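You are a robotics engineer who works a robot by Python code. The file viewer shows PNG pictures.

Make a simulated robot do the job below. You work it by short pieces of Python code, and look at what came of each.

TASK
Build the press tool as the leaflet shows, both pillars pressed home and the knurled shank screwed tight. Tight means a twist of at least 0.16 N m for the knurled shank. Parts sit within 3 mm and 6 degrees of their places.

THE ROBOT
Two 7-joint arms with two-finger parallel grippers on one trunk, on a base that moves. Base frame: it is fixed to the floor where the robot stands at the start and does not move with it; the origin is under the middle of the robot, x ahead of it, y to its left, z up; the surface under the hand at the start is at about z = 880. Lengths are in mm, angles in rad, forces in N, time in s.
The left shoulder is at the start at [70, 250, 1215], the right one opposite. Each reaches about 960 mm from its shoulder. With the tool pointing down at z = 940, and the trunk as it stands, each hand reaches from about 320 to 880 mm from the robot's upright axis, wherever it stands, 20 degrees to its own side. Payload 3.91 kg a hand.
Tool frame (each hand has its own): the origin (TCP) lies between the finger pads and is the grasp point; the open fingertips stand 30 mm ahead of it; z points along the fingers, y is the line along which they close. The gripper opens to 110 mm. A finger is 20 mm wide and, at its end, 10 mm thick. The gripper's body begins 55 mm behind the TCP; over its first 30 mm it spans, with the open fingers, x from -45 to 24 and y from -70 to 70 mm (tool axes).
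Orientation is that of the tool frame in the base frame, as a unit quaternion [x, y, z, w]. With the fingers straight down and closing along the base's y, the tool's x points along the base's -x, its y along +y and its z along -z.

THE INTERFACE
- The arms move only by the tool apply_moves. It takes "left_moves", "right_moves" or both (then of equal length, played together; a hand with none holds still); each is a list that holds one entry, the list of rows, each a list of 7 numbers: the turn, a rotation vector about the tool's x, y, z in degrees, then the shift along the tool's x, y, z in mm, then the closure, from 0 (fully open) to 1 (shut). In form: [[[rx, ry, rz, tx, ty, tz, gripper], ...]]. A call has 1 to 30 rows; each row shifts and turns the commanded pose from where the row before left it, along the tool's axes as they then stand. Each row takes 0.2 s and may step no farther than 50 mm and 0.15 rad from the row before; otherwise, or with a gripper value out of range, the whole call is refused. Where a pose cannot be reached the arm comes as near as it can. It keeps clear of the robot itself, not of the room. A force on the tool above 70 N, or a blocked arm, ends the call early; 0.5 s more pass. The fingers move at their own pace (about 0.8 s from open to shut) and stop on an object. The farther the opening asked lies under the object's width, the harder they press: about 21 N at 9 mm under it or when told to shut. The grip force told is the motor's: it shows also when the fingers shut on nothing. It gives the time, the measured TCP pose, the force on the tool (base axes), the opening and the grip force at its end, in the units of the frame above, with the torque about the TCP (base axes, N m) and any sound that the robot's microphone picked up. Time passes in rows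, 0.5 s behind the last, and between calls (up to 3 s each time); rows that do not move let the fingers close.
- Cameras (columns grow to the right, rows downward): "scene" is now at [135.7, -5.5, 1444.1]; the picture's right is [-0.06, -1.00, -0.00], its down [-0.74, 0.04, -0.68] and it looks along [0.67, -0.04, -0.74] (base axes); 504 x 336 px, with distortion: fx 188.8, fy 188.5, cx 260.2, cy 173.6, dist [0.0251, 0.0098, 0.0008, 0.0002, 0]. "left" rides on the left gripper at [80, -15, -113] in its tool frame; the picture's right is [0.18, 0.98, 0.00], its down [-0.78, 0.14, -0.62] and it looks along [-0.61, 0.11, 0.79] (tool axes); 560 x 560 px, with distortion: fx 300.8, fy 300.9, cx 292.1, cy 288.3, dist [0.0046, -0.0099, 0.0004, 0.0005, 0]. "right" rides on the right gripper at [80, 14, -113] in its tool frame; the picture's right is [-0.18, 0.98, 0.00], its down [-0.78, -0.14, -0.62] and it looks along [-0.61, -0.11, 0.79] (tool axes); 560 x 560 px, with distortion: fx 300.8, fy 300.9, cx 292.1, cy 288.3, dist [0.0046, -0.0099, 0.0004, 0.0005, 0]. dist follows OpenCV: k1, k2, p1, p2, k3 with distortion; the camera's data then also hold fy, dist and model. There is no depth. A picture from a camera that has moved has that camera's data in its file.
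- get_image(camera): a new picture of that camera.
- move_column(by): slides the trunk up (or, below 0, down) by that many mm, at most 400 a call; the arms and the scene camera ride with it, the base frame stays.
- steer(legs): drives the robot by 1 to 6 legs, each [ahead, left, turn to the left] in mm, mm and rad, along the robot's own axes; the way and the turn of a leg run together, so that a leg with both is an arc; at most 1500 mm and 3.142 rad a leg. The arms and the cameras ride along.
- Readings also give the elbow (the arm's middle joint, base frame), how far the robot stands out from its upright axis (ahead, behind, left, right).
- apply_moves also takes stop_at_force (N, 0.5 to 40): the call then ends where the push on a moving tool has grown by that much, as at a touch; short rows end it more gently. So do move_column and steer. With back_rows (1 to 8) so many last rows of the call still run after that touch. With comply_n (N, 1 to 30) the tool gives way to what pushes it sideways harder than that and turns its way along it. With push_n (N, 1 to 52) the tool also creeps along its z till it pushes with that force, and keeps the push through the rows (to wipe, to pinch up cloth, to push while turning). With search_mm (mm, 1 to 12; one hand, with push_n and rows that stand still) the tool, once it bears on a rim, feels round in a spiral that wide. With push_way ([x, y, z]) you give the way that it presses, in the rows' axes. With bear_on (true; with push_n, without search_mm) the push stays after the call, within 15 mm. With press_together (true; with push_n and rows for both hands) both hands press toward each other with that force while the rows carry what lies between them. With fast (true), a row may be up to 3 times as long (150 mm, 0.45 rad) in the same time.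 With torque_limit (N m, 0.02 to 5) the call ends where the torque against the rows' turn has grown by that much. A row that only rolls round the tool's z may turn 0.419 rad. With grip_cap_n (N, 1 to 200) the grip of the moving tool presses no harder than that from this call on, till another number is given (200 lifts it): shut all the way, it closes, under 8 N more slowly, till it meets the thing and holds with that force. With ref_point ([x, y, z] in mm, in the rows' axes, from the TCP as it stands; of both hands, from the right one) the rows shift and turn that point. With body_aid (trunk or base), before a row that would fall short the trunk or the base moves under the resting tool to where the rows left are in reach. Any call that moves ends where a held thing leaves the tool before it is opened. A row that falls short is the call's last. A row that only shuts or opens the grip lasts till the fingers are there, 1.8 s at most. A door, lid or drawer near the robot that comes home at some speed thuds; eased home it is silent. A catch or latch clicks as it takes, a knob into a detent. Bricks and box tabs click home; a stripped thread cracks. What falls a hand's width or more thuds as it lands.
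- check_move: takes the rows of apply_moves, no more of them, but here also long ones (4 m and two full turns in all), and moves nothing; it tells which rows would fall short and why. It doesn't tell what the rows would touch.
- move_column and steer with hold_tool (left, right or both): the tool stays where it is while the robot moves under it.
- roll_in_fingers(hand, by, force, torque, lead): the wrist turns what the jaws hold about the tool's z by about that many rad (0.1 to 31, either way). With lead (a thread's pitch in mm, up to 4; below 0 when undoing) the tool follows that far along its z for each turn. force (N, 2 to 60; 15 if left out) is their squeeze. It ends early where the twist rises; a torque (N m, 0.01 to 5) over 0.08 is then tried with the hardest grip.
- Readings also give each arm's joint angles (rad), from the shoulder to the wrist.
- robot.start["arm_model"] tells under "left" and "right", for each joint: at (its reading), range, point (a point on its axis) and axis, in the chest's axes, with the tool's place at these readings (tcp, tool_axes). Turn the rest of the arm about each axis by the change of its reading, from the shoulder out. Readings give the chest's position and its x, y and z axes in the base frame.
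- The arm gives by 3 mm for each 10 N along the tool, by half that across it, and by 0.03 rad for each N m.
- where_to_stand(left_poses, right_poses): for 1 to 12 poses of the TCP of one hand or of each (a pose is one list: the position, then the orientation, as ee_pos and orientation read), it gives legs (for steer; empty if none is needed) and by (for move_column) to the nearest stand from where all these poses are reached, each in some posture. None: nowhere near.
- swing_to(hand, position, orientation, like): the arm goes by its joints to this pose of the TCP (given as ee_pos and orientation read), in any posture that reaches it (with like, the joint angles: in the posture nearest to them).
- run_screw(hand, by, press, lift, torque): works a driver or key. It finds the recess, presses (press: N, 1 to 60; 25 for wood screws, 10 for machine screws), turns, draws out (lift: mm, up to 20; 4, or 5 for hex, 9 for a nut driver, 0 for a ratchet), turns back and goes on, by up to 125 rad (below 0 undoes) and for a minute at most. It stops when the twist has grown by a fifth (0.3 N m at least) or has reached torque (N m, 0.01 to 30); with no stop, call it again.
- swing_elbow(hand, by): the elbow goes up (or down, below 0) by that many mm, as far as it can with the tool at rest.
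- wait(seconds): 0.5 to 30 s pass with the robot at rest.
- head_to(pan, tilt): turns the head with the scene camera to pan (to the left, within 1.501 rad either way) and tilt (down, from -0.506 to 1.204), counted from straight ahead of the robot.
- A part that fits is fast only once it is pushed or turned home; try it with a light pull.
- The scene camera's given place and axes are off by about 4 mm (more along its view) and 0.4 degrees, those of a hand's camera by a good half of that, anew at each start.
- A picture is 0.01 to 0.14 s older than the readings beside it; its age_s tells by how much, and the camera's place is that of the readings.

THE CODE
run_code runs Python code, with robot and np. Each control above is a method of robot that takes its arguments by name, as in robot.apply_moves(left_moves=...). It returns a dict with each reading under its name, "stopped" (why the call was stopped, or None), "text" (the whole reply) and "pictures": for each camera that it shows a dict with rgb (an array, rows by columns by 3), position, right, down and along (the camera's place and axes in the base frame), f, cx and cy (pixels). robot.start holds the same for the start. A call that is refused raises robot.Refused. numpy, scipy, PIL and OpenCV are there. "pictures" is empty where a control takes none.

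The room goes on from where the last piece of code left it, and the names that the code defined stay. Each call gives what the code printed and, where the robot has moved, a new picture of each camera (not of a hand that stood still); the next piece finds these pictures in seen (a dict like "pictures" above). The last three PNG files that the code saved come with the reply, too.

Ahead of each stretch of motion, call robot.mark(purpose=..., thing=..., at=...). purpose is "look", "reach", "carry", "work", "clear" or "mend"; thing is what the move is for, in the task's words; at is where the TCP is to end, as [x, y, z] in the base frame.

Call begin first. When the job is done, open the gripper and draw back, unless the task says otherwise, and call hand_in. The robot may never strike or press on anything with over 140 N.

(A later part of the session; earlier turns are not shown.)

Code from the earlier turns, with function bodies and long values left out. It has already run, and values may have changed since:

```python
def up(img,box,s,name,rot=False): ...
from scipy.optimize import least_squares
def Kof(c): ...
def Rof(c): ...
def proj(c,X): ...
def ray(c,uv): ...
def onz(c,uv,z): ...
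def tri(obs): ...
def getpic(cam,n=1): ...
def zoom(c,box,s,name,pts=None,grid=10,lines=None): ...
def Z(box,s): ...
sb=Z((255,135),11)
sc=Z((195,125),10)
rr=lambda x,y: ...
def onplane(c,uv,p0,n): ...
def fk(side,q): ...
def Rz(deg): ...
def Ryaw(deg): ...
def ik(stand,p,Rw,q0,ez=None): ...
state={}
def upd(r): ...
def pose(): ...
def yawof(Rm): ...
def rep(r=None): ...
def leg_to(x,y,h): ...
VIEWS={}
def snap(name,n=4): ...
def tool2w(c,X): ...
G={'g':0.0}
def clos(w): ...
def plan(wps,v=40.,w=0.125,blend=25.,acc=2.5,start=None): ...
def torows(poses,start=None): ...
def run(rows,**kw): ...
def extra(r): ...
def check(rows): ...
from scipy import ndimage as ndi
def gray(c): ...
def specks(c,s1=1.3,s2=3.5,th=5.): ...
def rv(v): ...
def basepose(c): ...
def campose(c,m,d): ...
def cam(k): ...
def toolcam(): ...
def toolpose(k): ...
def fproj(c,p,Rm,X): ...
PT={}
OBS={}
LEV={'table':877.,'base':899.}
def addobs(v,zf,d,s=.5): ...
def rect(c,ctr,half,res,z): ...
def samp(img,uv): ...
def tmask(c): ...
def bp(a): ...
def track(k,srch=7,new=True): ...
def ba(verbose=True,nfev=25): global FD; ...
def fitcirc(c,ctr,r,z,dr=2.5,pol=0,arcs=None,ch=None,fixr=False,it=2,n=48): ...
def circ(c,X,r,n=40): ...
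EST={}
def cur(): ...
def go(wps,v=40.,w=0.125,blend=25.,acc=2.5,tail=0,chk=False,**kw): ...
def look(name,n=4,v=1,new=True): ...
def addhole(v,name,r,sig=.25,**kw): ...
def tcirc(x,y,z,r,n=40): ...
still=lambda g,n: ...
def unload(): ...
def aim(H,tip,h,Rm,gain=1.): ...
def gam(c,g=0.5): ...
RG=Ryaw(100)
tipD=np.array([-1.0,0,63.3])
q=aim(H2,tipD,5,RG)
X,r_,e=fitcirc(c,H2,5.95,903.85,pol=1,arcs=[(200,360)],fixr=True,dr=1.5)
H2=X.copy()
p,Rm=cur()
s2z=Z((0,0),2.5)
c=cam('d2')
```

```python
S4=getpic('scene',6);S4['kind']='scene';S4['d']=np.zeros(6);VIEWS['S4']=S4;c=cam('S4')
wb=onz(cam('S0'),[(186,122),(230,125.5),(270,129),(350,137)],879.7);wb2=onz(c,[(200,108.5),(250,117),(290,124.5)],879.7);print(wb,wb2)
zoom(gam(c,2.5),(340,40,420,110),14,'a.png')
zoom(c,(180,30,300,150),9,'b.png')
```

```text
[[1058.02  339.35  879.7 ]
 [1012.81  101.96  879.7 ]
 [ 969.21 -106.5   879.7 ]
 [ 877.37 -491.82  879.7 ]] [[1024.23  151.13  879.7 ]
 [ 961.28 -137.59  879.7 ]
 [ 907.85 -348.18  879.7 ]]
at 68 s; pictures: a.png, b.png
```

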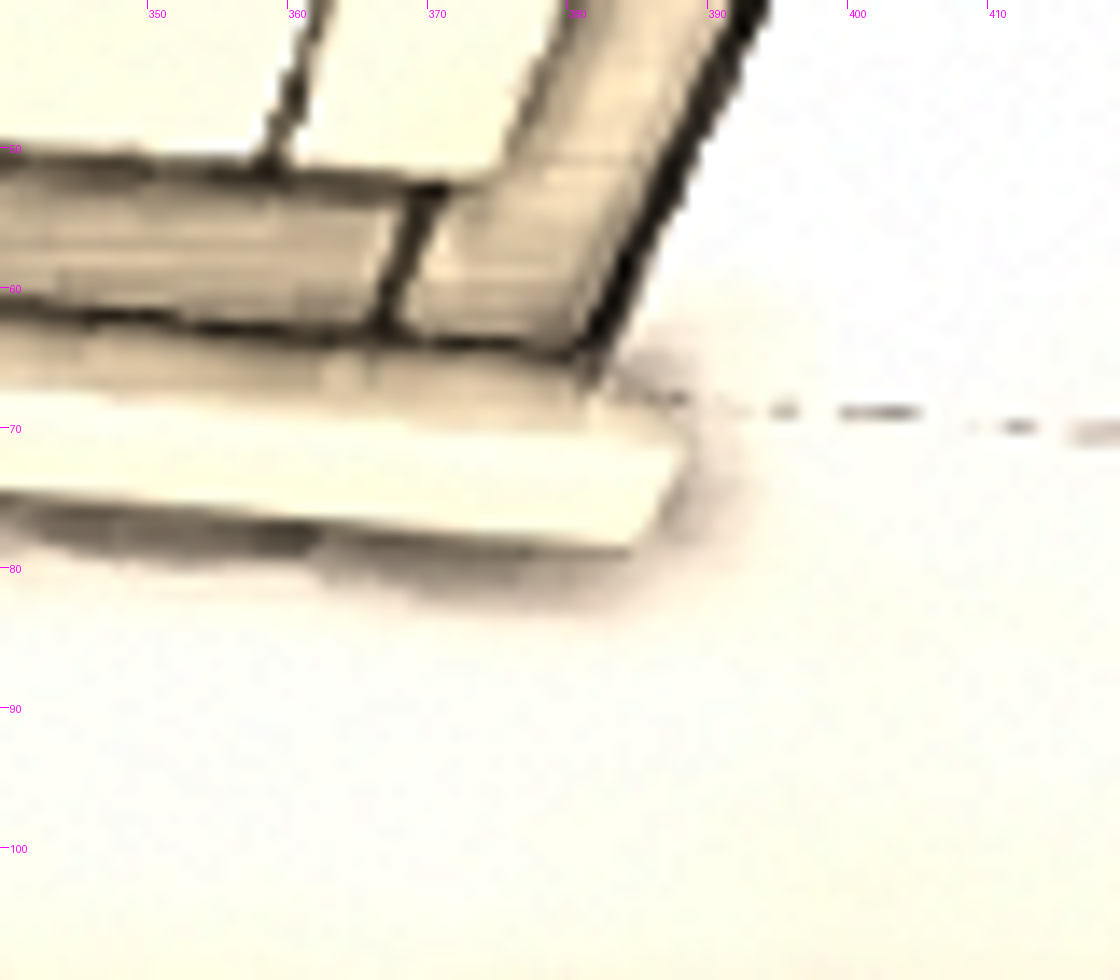

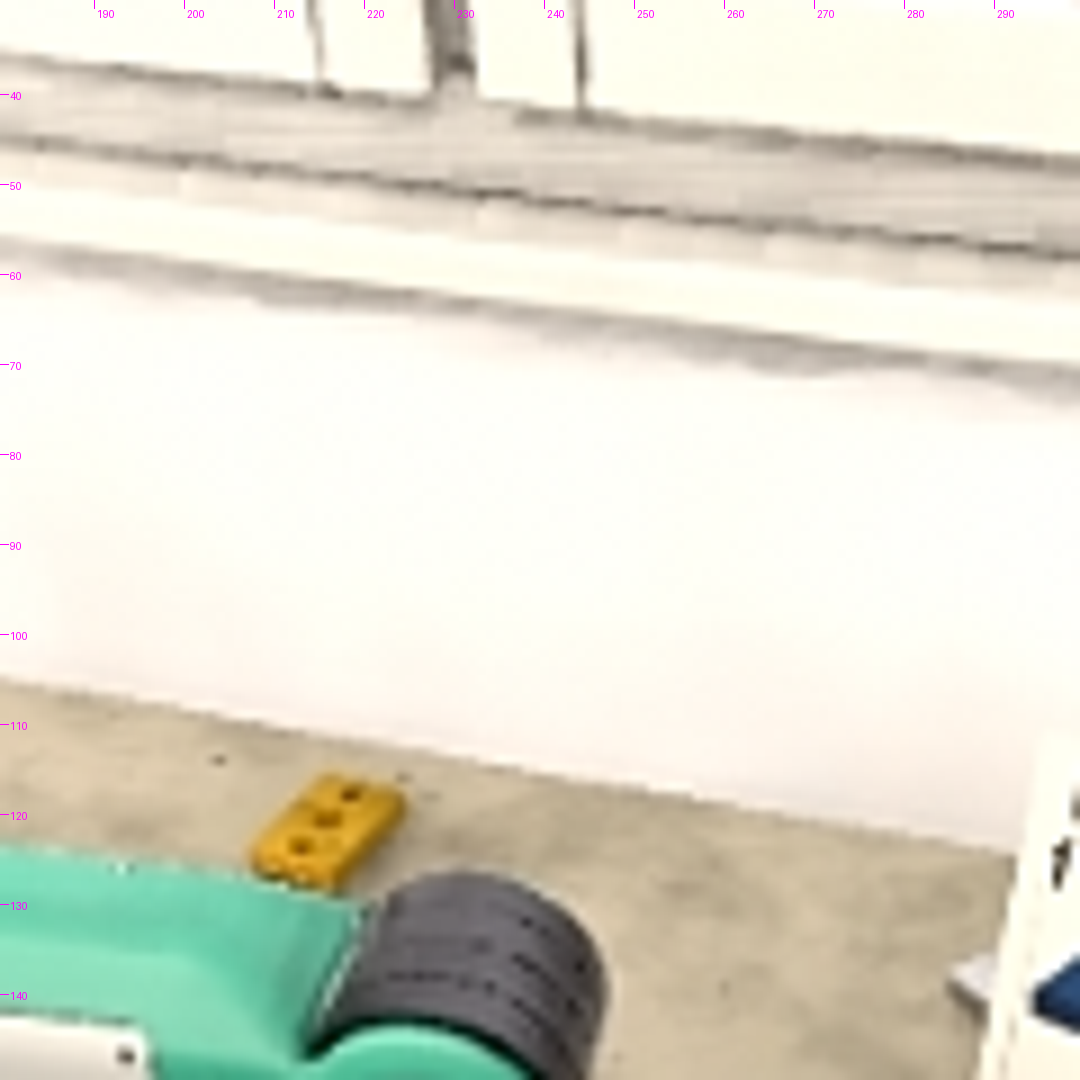

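```python
EST['pose']=toolpose('d4');p0=cur()[0];unload()
robot.mark(purpose='clear',thing='second dowel',at=[float(p0[0]),float(p0[1]),992])
G['g']=clos(28);st=cur()
rows=torows(plan([((p0[0],p0[1],995),100,clos(28)),((p0[0]+70,p0[1]-5,1002),104,clos(30)),((680,-205,995),122,clos(62)),((755,-305,970),129.4,clos(76))],v=38,blend=18,start=st),start=st)
check(rows)
r=run(still(clos(28),1))
robot.mark(purpose='reach',thing='grey plate',at=[787.3,-369.4,912])
r=run(rows)
c=look('e1')
def armpts():
    q=np.array(state['left_joint angles']);t,Rm,pt=fk('left',q);A=np.array(state['chest axes']);return pt@A+np.array(state['chest position'])
def segd(a,b,P):
    t=np.clip((P-a)@(b-a)/((b-a)@(b-a)),0,1);return np.linalg.norm(a+t*(b-a)-P)
LC=np.array([592.,-331,1135]);pt=armpts();print('forearm axis to leaflet corner',segd(pt[3],pt[5],LC),pt[3],pt[5])
```

```text
14 rows: every row is in reach
t 69.0 stop None | p [ 423.3 -159.8  948.2] yaw 99.82 z [0.0036, 0.0074, -1.0] F [0.1, 0.3, -0.3] T [-0.01, 0.0, 0.02] open 27.7 gf 0.0
   q [1.258, 1.215, -1.466, 2.372, -1.785, 1.524, 0.232] elbow [422.0, 211.1, 1163.5] base [-57.1, -240.3, -0.47] chest [-53.1, -240.4, 1210.0]
   >> left joints allow a turn about the tool's z of: [3.142, -2.793]
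t 72.1 stop None | p [ 759.2 -301.4  968.6] yaw 129.79 z [-0.0028, 0.0035, -1.0] F [0.2, -0.4, -0.3] T [0.01, 0.02, 0.0] open 75.5 gf 0.1
   q [1.408, 0.6, -1.386, 1.066, -1.737, 1.588, 0.049] elbow [517.4, -17.6, 1159.2] base [-57.1, -240.3, -0.472] chest [-51.2, -242.2, 1209.5]
   >> left joints allow a turn about the tool's z of: [2.967, -2.967]
track (3, 7)
cost 488/1175 LEV {'table': np.float64(879.46), 'base': np.float64(903.45), 'thin': np.float64(893.37)} mount [ 1.66  0.14 -0.83 -0.23  0.42  2.12] FD [ 0.83 -0.18 -0.19]
   e1 3 med 0.19 [-0.72 -0.39 -0.96 -0.45 -0.03  0.2 ]
   fing 7 med 0.40 
   tool [ 757.28 -301.41  969.35] yaw 129.83 z(mrad) [-2.74  3.93] | minus reading [-1.92 -0.01  0.75] | cam-read [-0.11  1.19 -1.73]
forearm axis to leaflet corner 147.09468261060042 [ 517.16  -16.24 1157.97] [ 755.3  -300.07 1160.37]
at 72 s; pictures: scene, left
```

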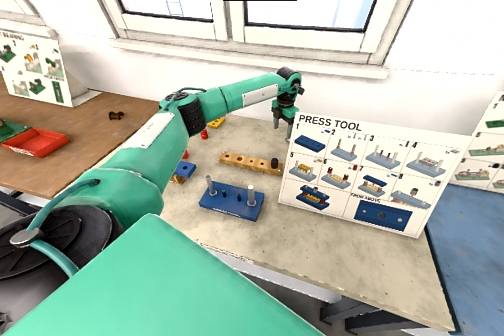

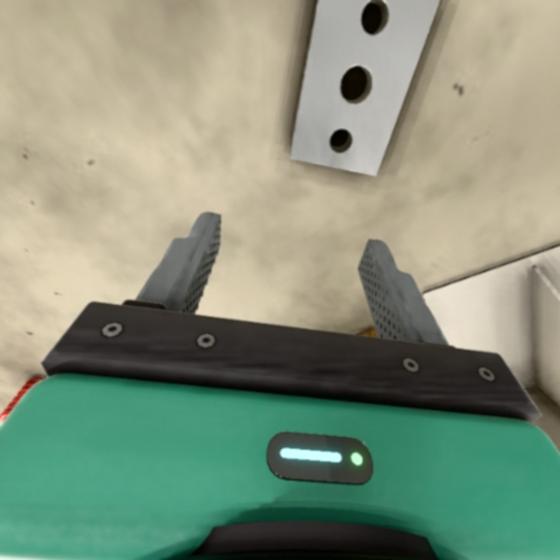

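```python
for k,r_ in(('g_n',6.3),('g_c',8),('g_f',6.3)): addhole('e1',k,r_,arcs=[(10,260)] if k=='g_f' else None)
ba(verbose=1);EST['pose']=toolpose('e1');c=cam('e1')
for k in('g_n','g_c','g_f'): print(k,PT[k][0])
d=PT['g_n'][0]-PT['g_f'][0];print(np.degrees(np.arctan2(d[1],d[0])),np.linalg.norm(d))
def fitline(c,A,B,dr=2.5,pol=0,ch=None,n=25):
    img=(gray(c) if ch is None else c['rgb'].astype(float)@np.array(ch,float)).astype(np.float32)
    A=np.array(A,float);B=np.array(B,float);u=(B-A)/np.linalg.norm(B-A);nn=np.array([-u[1],u[0],0]);s=np.arange(-dr,dr+1e-6,.1)
    X=A+(B-A)*np.linspace(0,1,n)[:,None,None]+nn*s[None,:,None]
    uv=fproj(c,c['position'],Rof(c),X.reshape(-1,3)).astype(np.float32).reshape(n,-1,2)
    g=ndi.gaussian_filter1d(samp(img,uv),3,axis=1,order=1,mode='nearest');g=np.abs(g) if pol==0 else g*pol
    o=s[g.argmax(1)];t=np.linspace(0,1,n);f=least_squares(lambda p:p[0]+(p[1]-p[0])*t-o,[np.median(o)]*2,loss='cauchy',f_scale=.15)
    a,b=A+nn*f.x[0],B+nn*f.x[1];return a,b,np.degrees(np.arctan2(*(b-a)[1::-1])),np.median(abs(f.fun))
gc=PT['g_c'][0].copy();u=d/np.linalg.norm(d);n_=np.array([-u[1],u[0],0])
K=onz(c,[(291,158),(377,176)],LEV['thin']);print([( (k-gc)@u,(k-gc)@n_) for k in K])
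for s in(-1,1):
    a,b,ang,e=fitline(c,gc+s*25*n_-28*u,gc+s*25*n_+38*u,ch=(-1,0,2),pol=-s);print(s,(a-gc)@n_,(b-gc)@n_,ang,e)
zoom(c,(270,0,460,200),5,'a.png',lines=[circ(c,PT[k][0],r_) for k,r_ in(('g_n',6.3),('g_c',8),('g_f',6.3))])
```

```text
e1 g_n [ 770.51 -347.99  893.37] d 12.47 e 0.03
   e1 g_c [ 787.46 -369.1   893.37] d 16.19 e 0.02
   e1 g_f [ 804.47 -390.21  893.37] d 12.45 e 0.01
cost 488/1181 LEV {'table': np.float64(879.45), 'base': np.float64(903.44), 'thin': np.float64(893.33)} mount [ 1.64  0.13 -0.83 -0.23  0.42  2.13] FD [ 0.83 -0.19 -0.19]
   e1 6 med 0.08 [-0.72 -0.37 -0.92 -0.46 -0.05  0.22]
   fing 7 med 0.40 
g_n [ 770.47 -348.    893.33]
g_c [ 787.44 -369.12  893.33]
g_f [ 804.45 -390.24  893.33]
128.81722612342023 54.20956229081195
[(np.float64(41.80867789816955), np.float64(-25.976289700959327)), (np.float64(41.83387235573406), np.float64(27.763403974942303))]
-1 -27.15108441544703 -27.012449742596527 128.93757718351452 0.03555552140487528
1 26.908684346507105 26.878094949661165 128.79067092324408 0.007884910117780253
at 72 s; pictures: a.png
```

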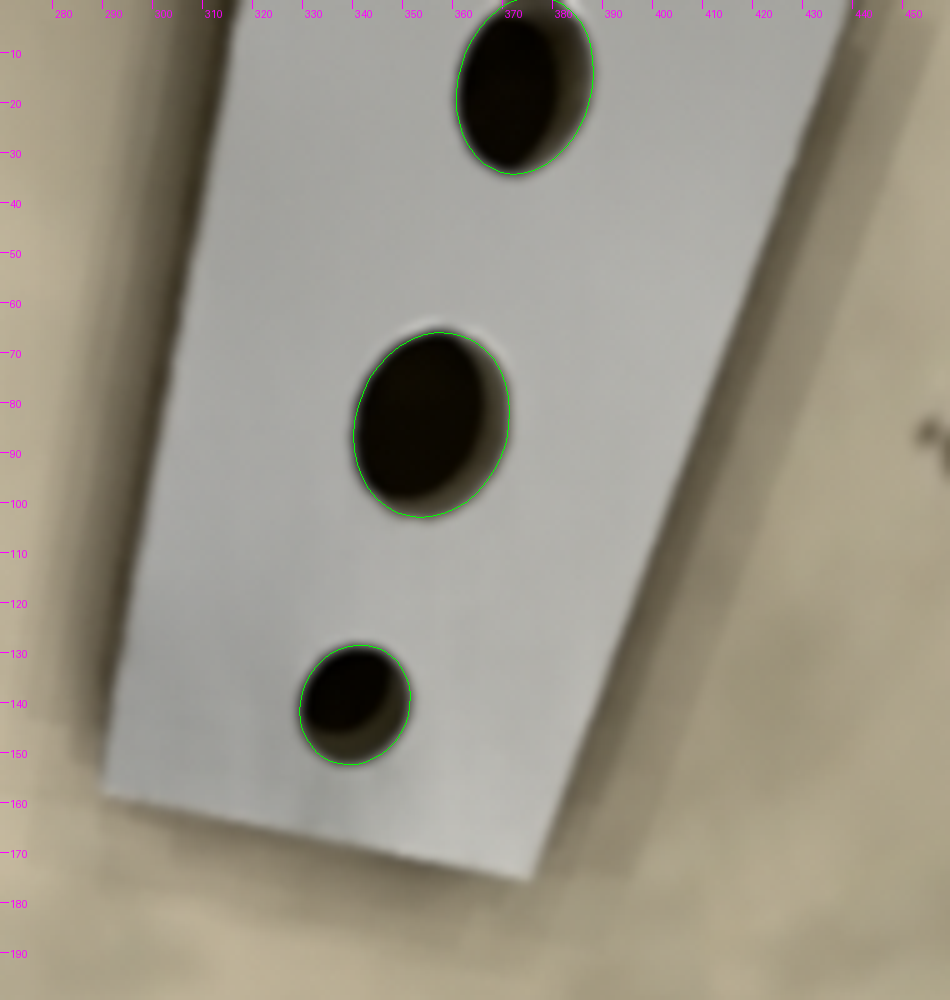

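```python
gc=PT['g_c'][0].copy()
r=go([((gc[0],gc[1],945),128.85,clos(76)),((gc[0],gc[1],913.5),128.85,clos(70))],v=22,blend=12,tail=1,chk=True)
c=look('e2');p,Rm=cur();print(Rm.T@(PT['g_c'][0]-p));pt=armpts();print('forearm axis to leaflet corner',segd(pt[3],pt[5],LC))
for k,r_ in(('g_n',6.25),('g_c',8.1),('g_f',6.25)): print(fitcirc(c,PT[k][0],r_,LEV['thin'],pol=1))
```

```text
t 74.2 stop None | p [ 787.3 -372.5  922.6] yaw 128.67 z [0.0194, 0.0173, -0.9997] F [-3.6, 4.0, 20.9] T [0.64, -0.46, 0.15] open 69.6 gf 0.1
   q [1.395, 0.316, -1.417, 0.628, -1.775, 1.489, -0.113] elbow [509.1, -129.5, 1145.0] base [-57.1, -240.3, -0.47] chest [-56.4, -241.6, 1210.1]
   >> left joints allow a turn about the tool's z of: [2.793, -3.142]
track (2, 4)
cost 490/1195 LEV {'table': np.float64(879.48), 'base': np.float64(903.48), 'thin': np.float64(893.36)} mount [ 1.66  0.04 -0.78 -0.24  0.42  2.12] FD [ 0.83 -0.18 -0.19]
   e2 2 med 0.09 [ 0.23 -0.01  0.32  0.09 -0.29  0.21]
   fing 7 med 0.40 
   tool [ 787.04 -373.02  922.21] yaw 128.70 z(mrad) [20.26 15.99] | minus reading [-0.26 -0.52 -0.39] | cam-read [-0.54  1.03 -0.74]
[-2.94 -2.07 28.92]
forearm axis to leaflet corner 92.94479581939098
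(array([ 770.75, -345.61,  893.36]), np.float64(7.872402560037723), np.float64(0.4263345446098099))
(array([ 788.27, -367.77,  893.36]), np.float64(9.459259998784304), np.float64(0.5521046172080819))
(array([ 803.87, -389.42,  893.36]), np.float64(6.193947807144742), np.float64(0.8579063801476727))
at 74 s; pictures: scene, left
```

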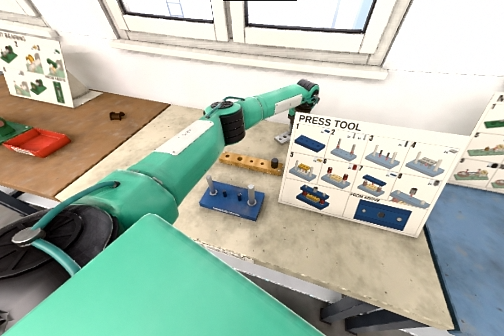

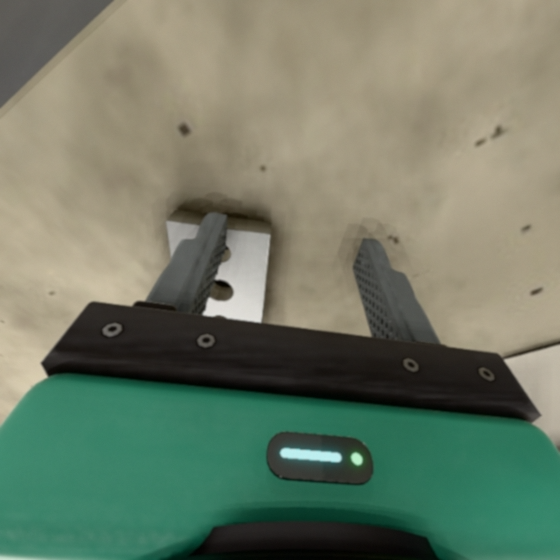

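```python
print(state['text'])
p,Rm=cur()
robot.mark(purpose='mend',thing='grey plate',at=[float(p[0]),float(p[1]),945])
g=G['g']
r=run([[0,0,0,0,0,-6,g],[0,0,0,0,0,-12,g],[0,0,0,0,0,-12,g],[0,0,0,0,0,-6,g]]+still(g,1))
c=look('e3')
S5=getpic('scene',6)
zoom(S5,(180,70,400,230),5.5,'a.png');zoom(S4,(180,70,400,230),5.5,'b.png')
```

```text
t: 74.2
left_ee_pos: [787.3, -372.5, 922.6]
left_orientation: [0.901, -0.433, 0.005, -0.012]
left_ft_force: [-3.6, 4.0, 20.9]
left_torque: [0.64, -0.46, 0.15]
left_opening: 69.6
left_finger_force: 0.1
left_joint angles: [1.395, 0.316, -1.417, 0.628, -1.775, 1.489, -0.113]
left_elbow: [509.1, -129.5, 1145.0]
right_ee_pos: [200.1, -743.9, 1220.5]
right_orientation: [0.235, 0.972, 0.001, 0.0]
right_ft_force: [-0.6, -0.6, 0.1]
right_torque: [-0.01, 0.02, 0.0]
right_opening: 109.8
right_finger_force: 0.0
right_joint angles: [1.723, 1.103, -1.171, 2.021, -1.251, 2.012, -2.136]
right_elbow: [-95.6, -893.8, 1247.5]
left joints allow a turn about the tool's z of: [2.793, -3.142]
trunk travel left (down, up): [-645.0, 295.0]
robot x, y, heading: [-57.1, -240.3, -0.47]
stands out: [914.0, 290.0, 425.0, 681.0]
chest position: [-56.4, -241.6, 1210.1]
chest axes: [[0.8898, -0.4563, -0.001], [0.4563, 0.8898, 0.0016], [0.0001, -0.0019, 1.0]]
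head pan, tilt: [0.55, 0.848]
t 75.5 stop None | p [ 789.2 -373.2  949. ] yaw 128.41 z [0.0017, 0.0036, -1.0] F [0.1, -0.7, -0.3] T [0.03, -0.02, -0.01] open 69.8 gf 0.1
   q [1.426, 0.337, -1.403, 0.665, -1.752, 1.532, -0.106] elbow [510.4, -118.8, 1157.1] base [-57.0, -240.3, -0.472] chest [-51.8, -243.6, 1210.4]
   >> left joints allow a turn about the tool's z of: [2.793, -3.142]
track (7, 0)
cost 495/1225 LEV {'table': np.float64(879.57), 'base': np.float64(903.57), 'thin': np.float64(893.45)} mount [ 1.58 -0.08 -0.69 -0.25  0.43  2.11] FD [ 0.84 -0.18 -0.19]
   e3 7 med 0.06 [ 0.55  0.81 -0.43  0.28 -0.55 -0.53]
   fing 7 med 0.41 
   tool [ 788.37 -373.53  947.49] yaw 128.48 z(mrad) [3.55 2.47] | minus reading [-0.83 -0.33 -1.51] | cam-read [ 0.46  0.31 -1.12]
at 75 s; pictures: scene, left, a.png, b.png
```

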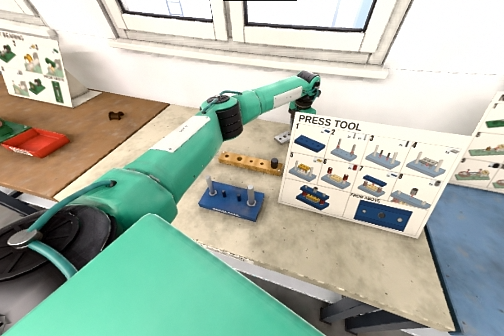

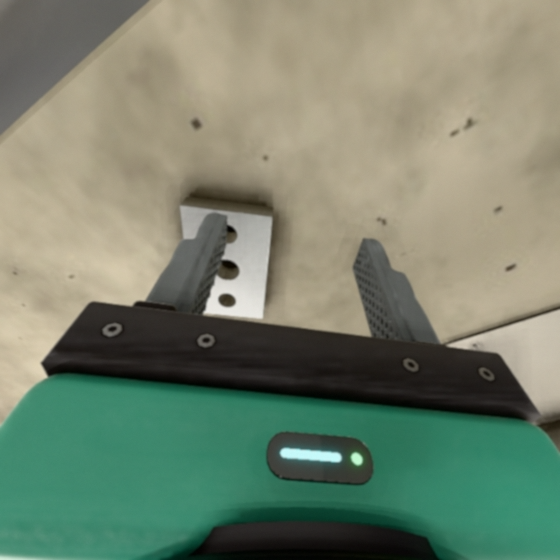

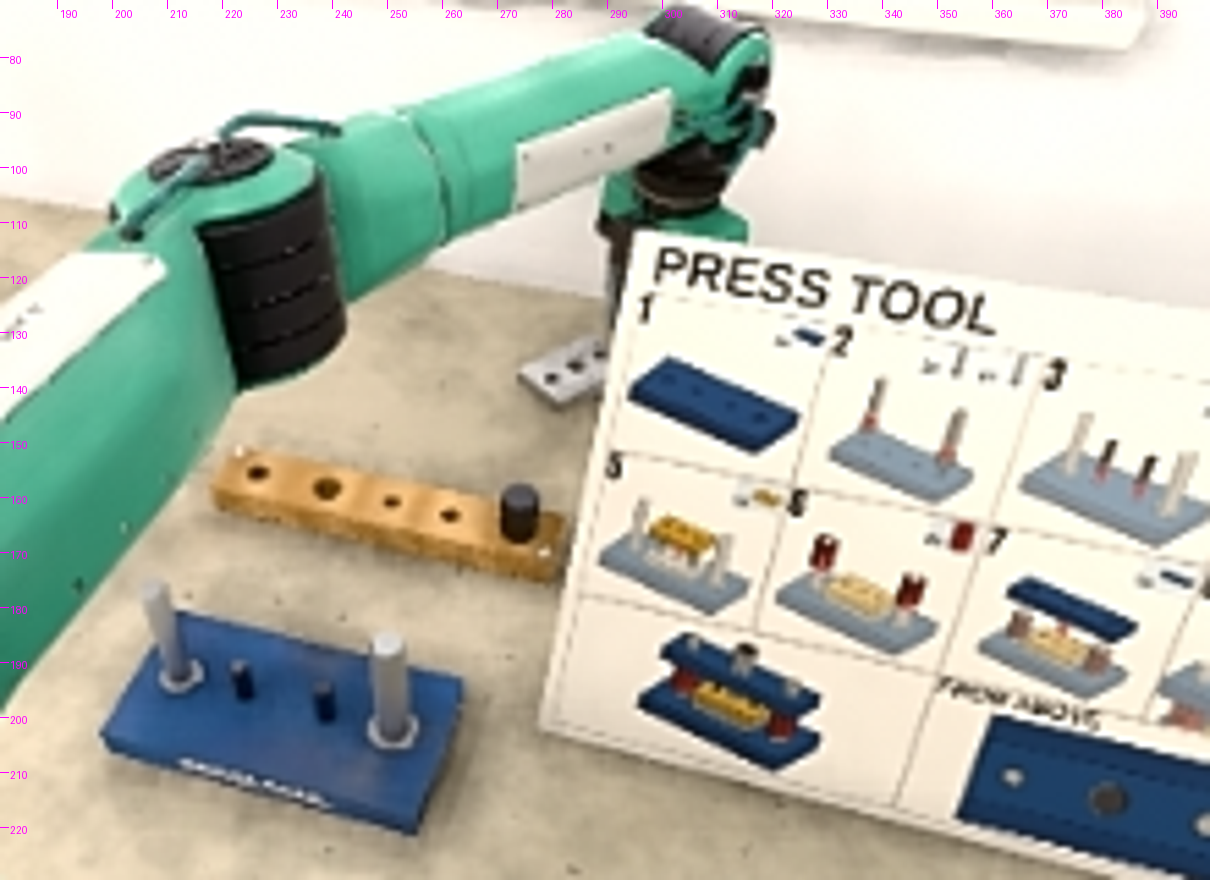

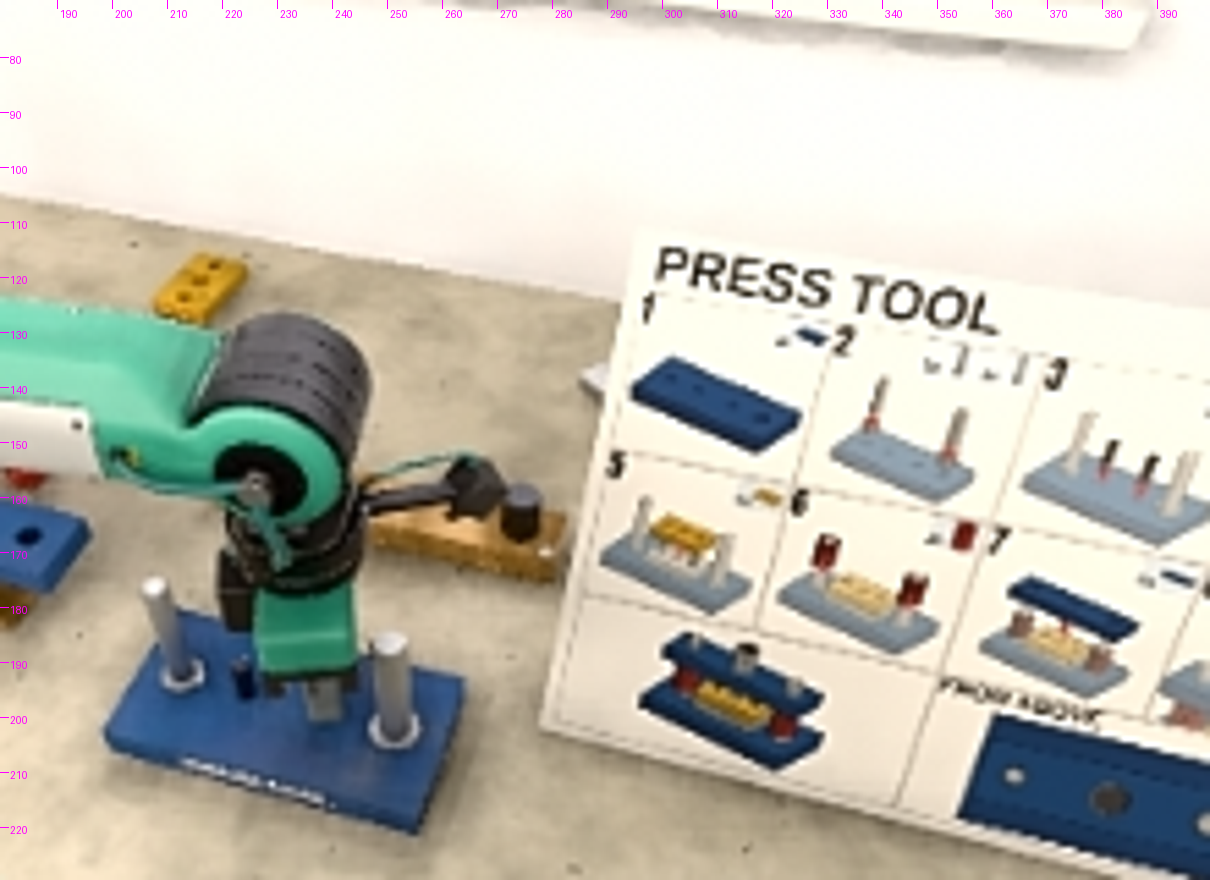

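```python
c=cam('e3');zt=LEV['thin']
h=onz(c,[(227.5,300.5),(227.5,270),(227,235)],zt);print(h)
Xn,r_,e=fitcirc(c,h[0],6.25,zt,pol=1);print(Xn,r_,e)
u=np.array([np.cos(np.radians(128.8)),np.sin(np.radians(128.8)),0]);n_=np.array([-u[1],u[0],0]);gc=Xn-27.1*u
a,b,ang,e=fitline(c,gc+27*n_-38*u,gc+27*n_+38*u,ch=(-1,0,2),pol=-1,dr=4);print(ang,e)
u=np.array([np.cos(np.radians(ang)),np.sin(np.radians(ang)),0]);n_=np.array([-u[1],u[0],0]);gc=Xn-27.1*u;print(gc,(a-gc)@n_)
def rectl(c,ctr,u,L,Wd):
    n_=np.array([-u[1],u[0],0]);return proj(c,[ctr+a*L/2*u+b*Wd/2*n_ for a,b in((1,1),(1,-1),(-1,-1),(-1,1),(1,1))])
zoom(c,(165,180,295,330),7,'a.png',lines=[rectl(c,gc,u,84,54),circ(c,gc,8.1),circ(c,gc-27.1*u,6.25),circ(c,Xn,6.25)])
zoom(c,(0,0,200,170),5,'b.png')
print('edge',onz(c,[(0,137),(80,70),(160,0)],879.6))
```

```text
[[ 773.68 -297.6   893.45]
 [ 791.47 -317.94  893.45]
 [ 809.03 -337.56  893.45]]
[ 774.47 -297.46  893.45] 6.144373031177763 0.10535847818161415
131.10163613477576 0.04700789926321791
[ 792.29 -317.88  893.45] 26.97494260872368
edge [[ 928.58 -281.69  879.6 ]
 [ 912.78 -344.32  879.6 ]
 [ 901.24 -395.03  879.6 ]]
at 75 s; pictures: a.png, b.png
```

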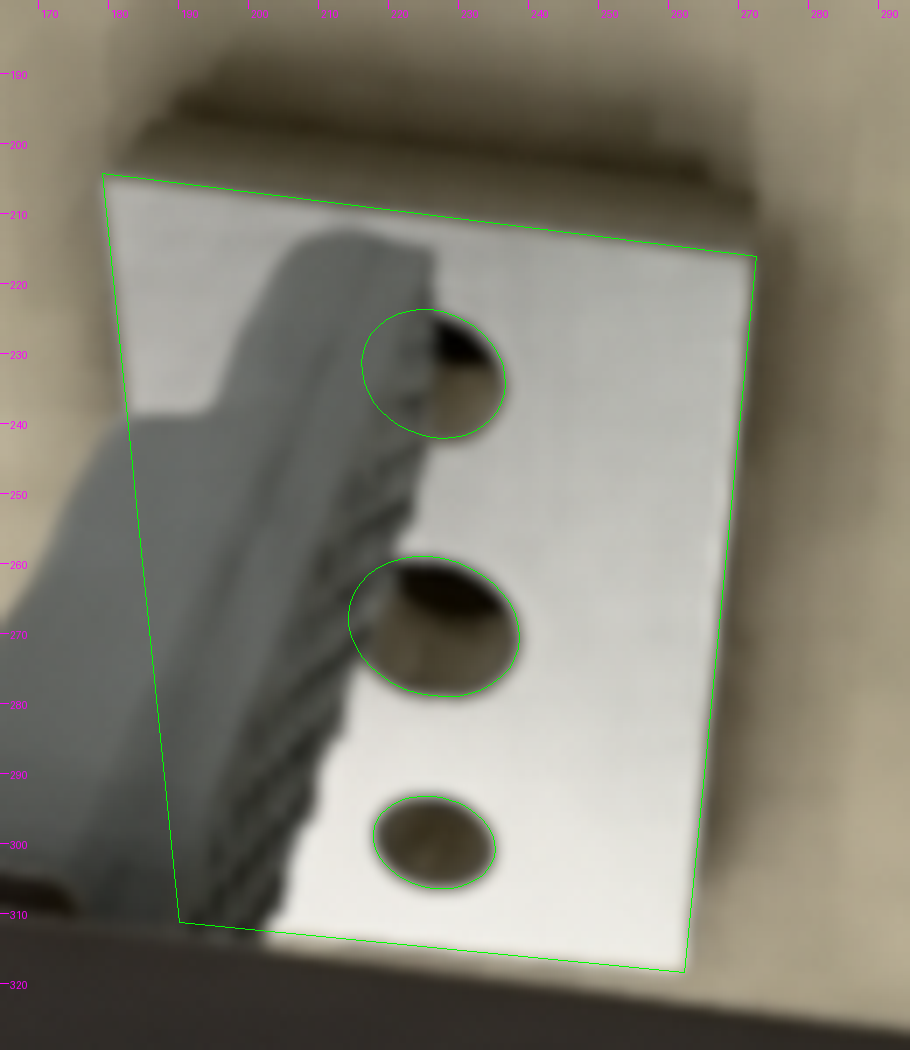

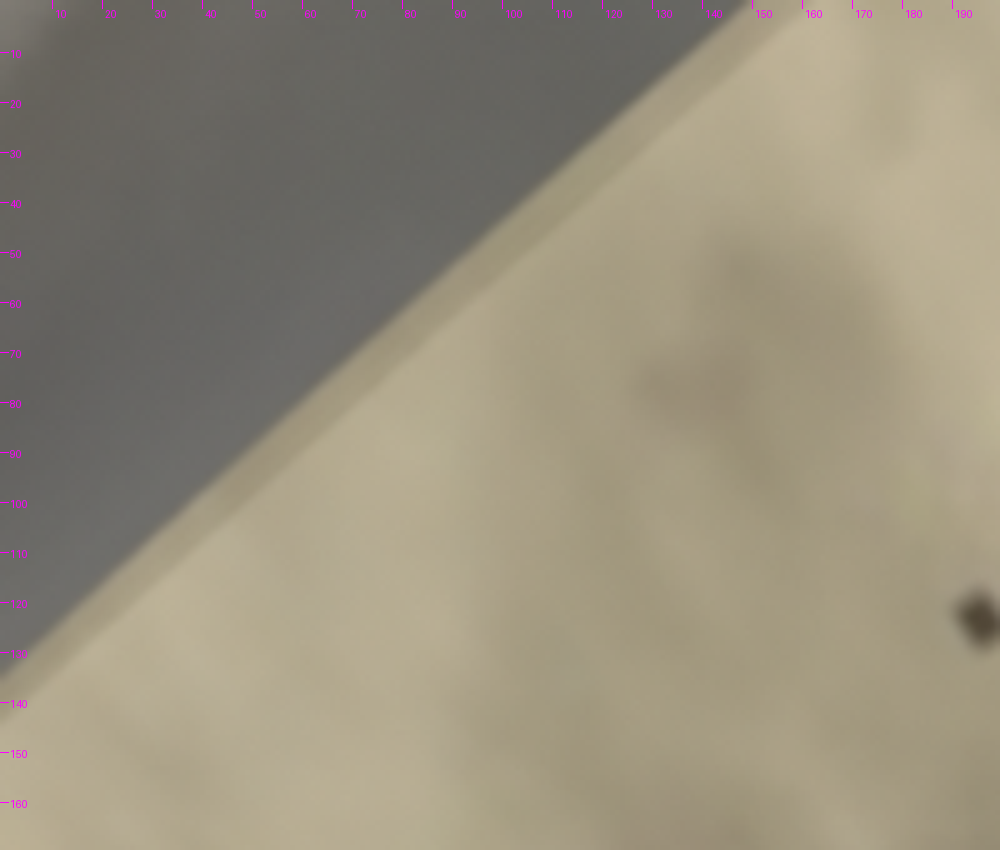

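```python
robot.mark(purpose='reach',thing='grey plate',at=[float(gc[0]),float(gc[1]),913])
r=go([((gc[0],gc[1]-4,941),131.1,clos(72)),((gc[0],gc[1],932),131.1,clos(72))],v=20,blend=6,acc=2,tail=1,chk=True)
c=look('e4');p,Rm=cur();print(Rm.T@(gc-p))
for s,r_ in((1,6.25),(0,8.1),(-1,6.25)): print(fitcirc(c,gc+27.1*s*u,r_,LEV['thin'],pol=1),gc+27.1*s*u)
```

```text
t 77.0 stop None | p [ 791.4 -316.   935. ] yaw 131.23 z [-0.0028, 0.0035, -1.0] F [0.1, 0.6, 0.3] T [0.01, -0.01, -0.01] open 71.7 gf 0.0
   q [1.389, 0.48, -1.4, 0.815, -1.747, 1.522, -0.051] elbow [514.1, -62.7, 1148.3] base [-57.1, -240.3, -0.472] chest [-51.9, -243.3, 1210.4]
   >> left joints allow a turn about the tool's z of: [2.793, -2.967]
track (7, 0)
cost 501/1251 LEV {'table': np.float64(879.67), 'base': np.float64(903.66), 'thin': np.float64(893.56)} mount [ 1.58 -0.14 -0.53 -0.25  0.44  2.07] FD [ 0.85 -0.18 -0.19]
   e4 7 med 0.06 [ 0.59  0.64 -1.57  0.45 -0.19 -0.56]
   fing 7 med 0.41 
   tool [ 790.76 -316.81  933.68] yaw 131.32 z(mrad) [-1.56  1.49] | minus reading [-0.64 -0.81 -1.32] | cam-read [ 0.48  1.3  -1.35]
[ 1.89 -0.44 40.23]
(array([ 774.16, -297.29,  893.56]), np.float64(6.311349735693239), np.float64(0.06830020668232129)) [ 774.47 -297.46  893.45]
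(array([ 791.89, -317.51,  893.56]), np.float64(8.220828768996038), np.float64(0.08508853780007541)) [ 792.29 -317.88  893.45]
(array([ 809.71, -337.84,  893.56]), np.float64(6.306627556245589), np.float64(0.016427883868282755)) [ 810.1  -338.3   893.45]
at 77 s; pictures: scene, left
```

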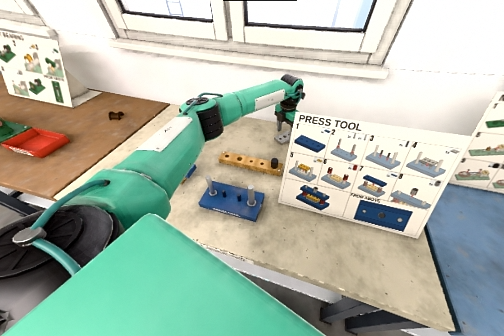

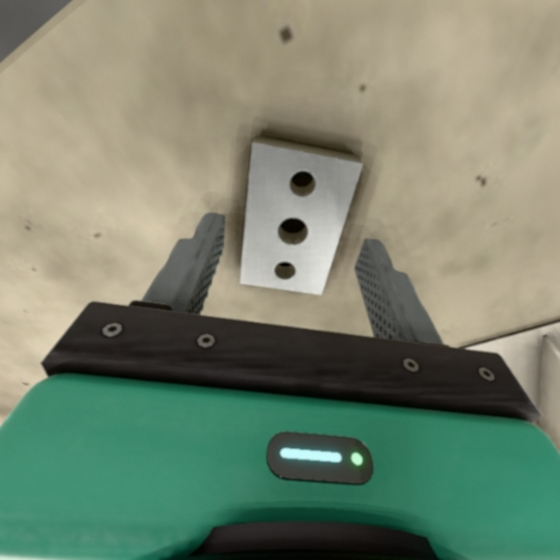

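```python
gc=np.array([791.9,-317.55,893.56])
r=go([((gc[0]-.3,gc[1]+.2,912.3),131.25,clos(64))],v=5,acc=1,stop_at_force=6)
if not r['stopped']: r=run(still(1.,1))
c=look('e5');p,Rm=cur()
def holes3(c,ctr,yaw,z,rs=(6.25,8.1,6.25),sp=27.1,**kw):
    u=np.array([np.cos(np.radians(yaw)),np.sin(np.radians(yaw)),0]);Xs=[]
    for s,r_ in zip((1,0,-1),rs):
        X,rr_,e=fitcirc(c,np.array(ctr)+sp*s*u,r_,z,pol=1,**kw);Xs.append(X);print('  ',X,'d %.2f e %.2f'%(2*rr_,e))
    d=Xs[0]-Xs[2];return np.mean(Xs,0),np.degrees(np.arctan2(d[1],d[0])),np.linalg.norm(d)
ctr,yw,sp=holes3(c,gc,131.25,LEV['thin']);print(ctr,yw,sp,Rm.T@(ctr-p))
```

```text
t 78.7 stop None | p [ 792.8 -317.4  912. ] yaw 131.33 z [-0.0038, 0.0061, -1.0] F [0.7, -0.3, 0.3] T [-0.02, 0.05, 0.02] open 64.5 gf 0.1
   q [1.365, 0.463, -1.405, 0.782, -1.752, 1.494, -0.065] elbow [511.6, -74.7, 1139.0] base [-57.1, -240.3, -0.472] chest [-51.9, -243.2, 1210.4]
   >> left joints allow a turn about the tool's z of: [2.793, -3.142]
t 79.8 stop None | p [ 790.1 -316.5  911.7] yaw 131.23 z [0.0036, -0.0017, -1.0] F [1.1, -0.8, 0.3] T [0.15, 0.0, 0.0] open 53.9 gf 21.2
   q [1.363, 0.473, -1.405, 0.801, -1.754, 1.485, -0.059] elbow [516.8, -67.8, 1137.3] base [-57.1, -240.3, -0.472] chest [-51.9, -243.1, 1210.4]
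   >> left joints allow a turn about the tool's z of: [2.793, -3.142]
track (4, 0)
cost 507/1265 LEV {'table': np.float64(879.66), 'base': np.float64(903.66), 'thin': np.float64(893.54)} mount [ 1.61 -0.25 -0.58 -0.26  0.43  2.05] FD [ 0.85 -0.18 -0.19]
   e5 4 med 0.10 [ 0.29 -0.13  0.44  0.33 -0.44  0.86]
   fing 7 med 0.41 
   tool [ 790.29 -317.16  912.25] yaw 131.19 z(mrad) [ 4.57 -2.39] | minus reading [ 0.19 -0.66  0.55] | cam-read [-0.48  0.94 -0.29]
   [ 773.07 -297.5   893.54] d 12.65 e 0.05
   [ 790.67 -317.72  893.54] d 16.53 e 0.02
   [ 808.39 -338.07  893.54] d 12.76 e 0.09
[ 790.71 -317.76  893.54] 131.04248196378288 53.7880250032625 [ 0.64  0.12 18.72]
at 80 s; pictures: scene, left
```

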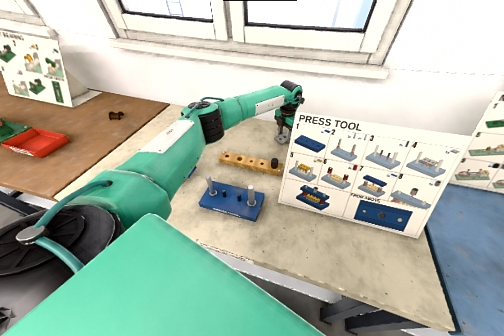

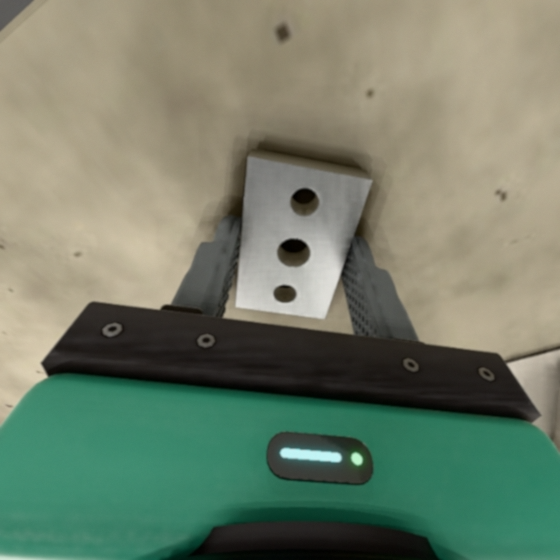

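```python
p,Rm=cur();offG=Rm.T@(ctr-p);dyG=yw-yawof(Rm)
BC=np.array([428.9,-135.9,903.65]);YB=78.0
RG=Ryaw(YB-dyG);q=BC-RG@offG*[1,1,0];q[2]=973
nB=np.array([np.cos(np.radians(YB-90)),np.sin(np.radians(YB-90)),0])
robot.mark(purpose='carry',thing='grey plate',at=[float(q[0]),float(q[1]),937])
r=go([((p[0]-3,p[1]+3,960),Rm,1.),((690,-205,992),108,1.),(q+85*nB+[0,0,17],RG,1.),(q+[0,0,14],RG,1.),(q,RG,1.)],v=30,blend=12,tail=1,chk=True)
c=look('e6');p,Rm=cur()
def U(yaw): return np.array([np.cos(np.radians(yaw)),np.sin(np.radians(yaw)),0])
u=U(YB);zb=LEV['base']
zoom(c,(170,0,450,335),3.5,'a.png',lines=[rectl(c,BC,u,200,100),circ(c,BC-70*u+[0,0,87.6],8.1),circ(c,BC-70*u+[0,0,5],15),circ(c,BC-27*u+[0,0,29.5],5.5)])
```

```text
t 84.2 stop None | p [ 431.5 -135.5  975.2] yaw 77.98 z [-0.0113, 0.0012, -0.9999] F [0.2, -1.2, -4.0] T [0.01, -0.01, -0.02] open 53.9 gf 21.4
   q [1.314, 1.307, -1.426, 2.379, -1.684, 1.548, -0.237] elbow [400.7, 233.9, 1179.1] base [-57.1, -240.3, -0.472] chest [-53.1, -241.5, 1205.1]
   >> left joints allow a turn about the tool's z of: [2.618, -3.142]
track (12, 0)
cost 553/1297 LEV {'table': np.float64(879.66), 'base': np.float64(903.66), 'thin': np.float64(893.54)} mount [ 1.6  -0.19 -0.59 -0.25  0.44  2.04] FD [ 0.86 -0.18 -0.19]
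   e6 13 med 0.15 [ 0.38  1.05 -0.28  0.28 -0.16 -0.18]
   fing 7 med 0.41 
   tool [ 431.8  -134.88  974.63] yaw 78.05 z(mrad) [-9.47  0.81] | minus reading [ 0.3   0.62 -0.57] | cam-read [ 0.65  0.62 -1.15]
at 84 s; pictures: scene, left, a.png
```

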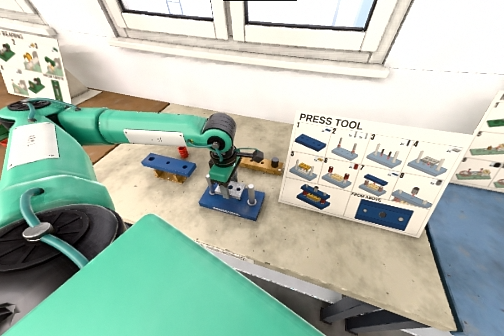

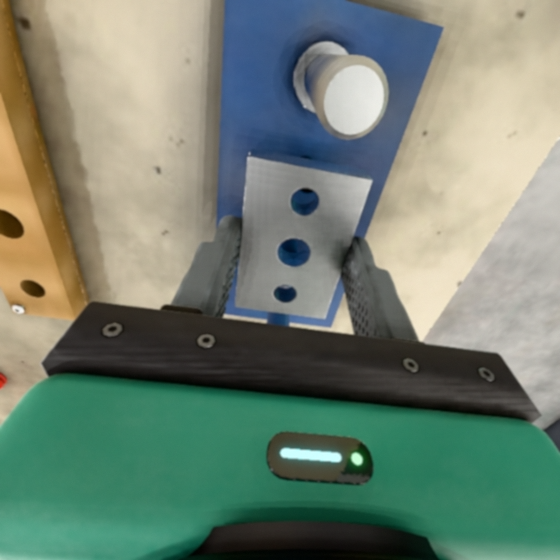

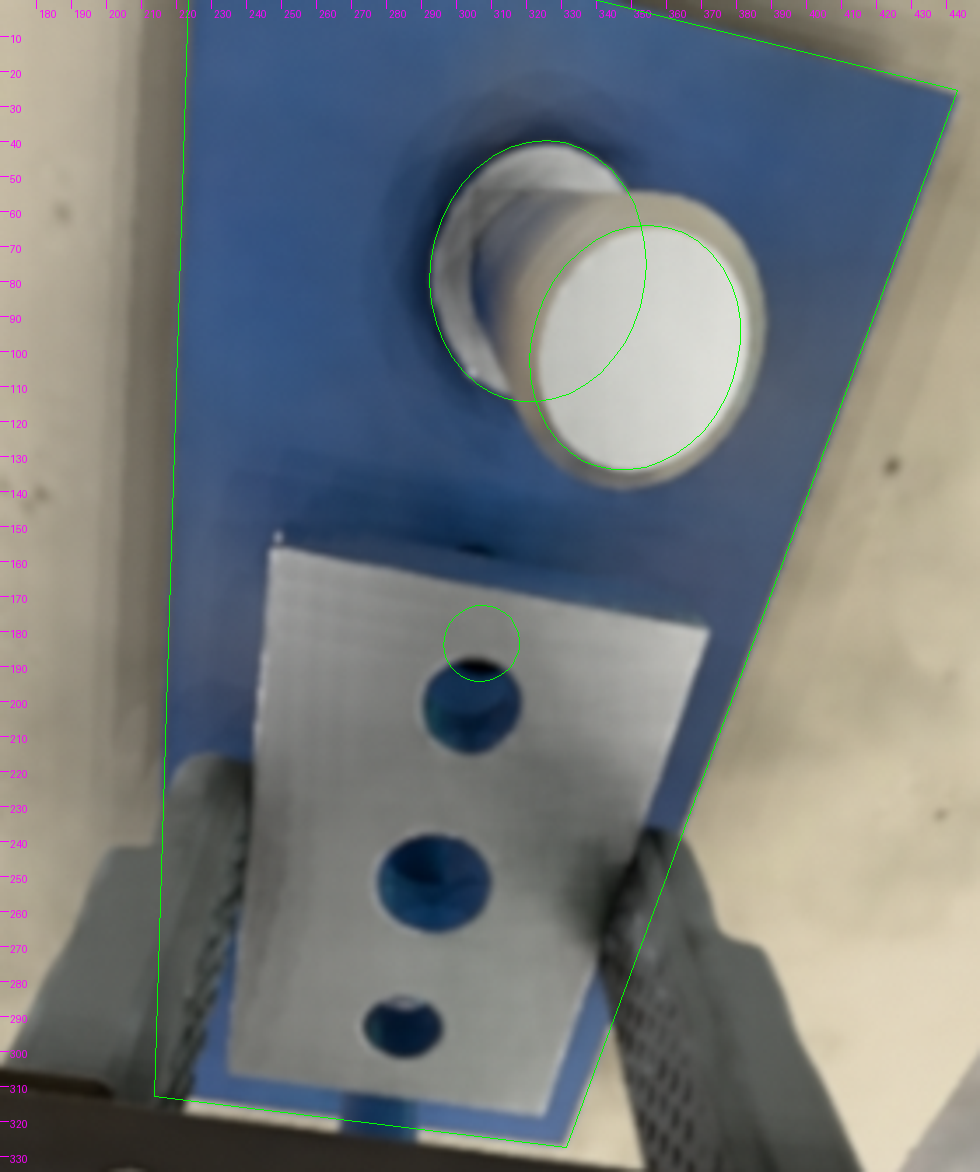

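```python
def edgepts(c,X,N,dr,pol,ch):
    img=(c['rgb'].astype(float)@np.array(ch,float)).astype(np.float32);s=np.arange(-dr,dr+1e-6,.1)
    Q=X[:,None,:]+N[:,None,:]*s[None,:,None]
    uv=fproj(c,c['position'],Rof(c),Q.reshape(-1,3)).astype(np.float32).reshape(len(X),-1,2)
    g=ndi.gaussian_filter1d(samp(img,uv),3,axis=1,order=1,mode='nearest')*pol;i=g.argmax(1);k=np.arange(len(X))
    ok=(i>2)&(i<len(s)-3)&(uv[k,i,0]>2)&(uv[k,i,0]<557)&(uv[k,i,1]>2)&(uv[k,i,1]<298+.11*uv[k,i,0])
    return Q[k,i],g[k,i],ok
def fitbase(c,ctr=None,yaw=None,dr=3.,pillar=True,show=None):
    ctr=BC.copy() if ctr is None else np.array(ctr,float);yaw=YB if yaw is None else yaw;z=LEV['base'];ctr[2]=z
    for it in range(2):
        u=U(yaw);n=U(yaw+90);E=[];K=[]
        for ax,(nv,half,tv,hl) in enumerate([(n,50,u,96),(-n,50,u,96),(u,100,n,46),(-u,100,n,46)]):
            if (c['position']-(ctr+nv*half))@nv>-2: continue   # side face visible: skip
            X=ctr+nv*half+np.linspace(-hl,hl,int(hl/2))[:,None]*tv
            Q,g,ok=edgepts(c,X,np.tile(nv,(len(X),1)),dr,1,(1,0,-1))
            uv=fproj(c,c['position'],Rof(c),X-nv*4).round().astype(int).clip(0,559);col=c['rgb'][uv[:,1],uv[:,0]].astype(int)
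            uv=fproj(c,c['position'],Rof(c),X+nv*4).round().astype(int).clip(0,559);co=c['rgb'][uv[:,1],uv[:,0]].astype(int)
            ok&=(g>1.5)&(col[:,2]-col[:,0]>25)&(co[:,0]-co[:,2]>10);E+=list(Q[ok]);K+=[ax]*ok.sum()
        E=np.array(E);K=np.array(K)
        def f(x):
            u=U(x[2]);n=U(x[2]+90);d=E-[x[0],x[1],z]
            return np.r_[np.choose(K,[d@n,-d@n,d@u,-d@u])-np.where(K<2,50,100)-x[3],(x[3]+0.)/.3*.15,.02*(x[0]-ctr[0]),.02*(x[1]-ctr[1])]
        s=least_squares(f,[ctr[0],ctr[1],yaw,0],loss='cauchy',f_scale=.15);ctr[:2]=s.x[:2];yaw=s.x[2];dr=1.5
    print('  base',ctr,'yaw %.2f'%yaw,'grow %.2f'%s.x[3],'n',np.bincount(K,minlength=4),'res %.2f'%np.median(abs(s.fun)))
    return ctr,yaw
for k in('c3','c5','d3','d4','e6'): print(k);bc,by=fitbase(cam(k))
c=cam('e6');u=U(by)
print('pillar B top',fitcirc(c,bc-70*u,8.1,991.3,pol=-1,ch=(0,0,1),dr=1.5),bc-70*u,'collar',fitcirc(c,bc-70*u,15,908.6,pol=-1,arcs=[(250,460)],dr=1.5))
p,Rm=cur();g0=p+Rm@offG
ctr2,yw2,sp=holes3(c,g0,yawof(Rm),g0[2]);print(ctr2,yw2,sp,Rm.T@(ctr2-p))
```

```text
c3
  base [ 428.89 -135.99  903.66] yaw 77.61 grow -0.10 n [36 39  6  0] res 0.08
c5
  base [ 428.93 -136.35  903.66] yaw 77.65 grow -0.11 n [37 39  6  0] res 0.08
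d3
  base [ 429.26 -136.04  903.66] yaw 77.72 grow -0.07 n [17 48  2 23] res 0.06
d4
  base [ 429.04 -136.15  903.66] yaw 77.59 grow -0.11 n [ 9 43  0 23] res 0.06
e6
  base [ 428.98 -136.1   903.66] yaw 77.61 grow -0.14 n [35 26 16 10] res 0.06
pillar B top (array([ 413.68, -204.24,  991.3 ]), np.float64(8.043478495000318), np.float64(0.0017213492907997008)) [ 413.96 -204.47  903.66] collar (array([ 414.16, -204.3 ,  908.6 ]), np.float64(14.622913043761223), np.float64(0.11392526928319757))
   [ 436.86 -109.29  955.92] d 12.54 e 0.07
   [ 431.13 -135.64  955.92] d 16.37 e 0.02
   [ 425.63 -162.08  955.92] d 12.61 e 0.09
[ 431.21 -135.67  955.92] 77.99042155364386 53.971833209079364 [ 0.87  0.24 18.72]
at 84 s; pictures: none, as the robot has not moved
```

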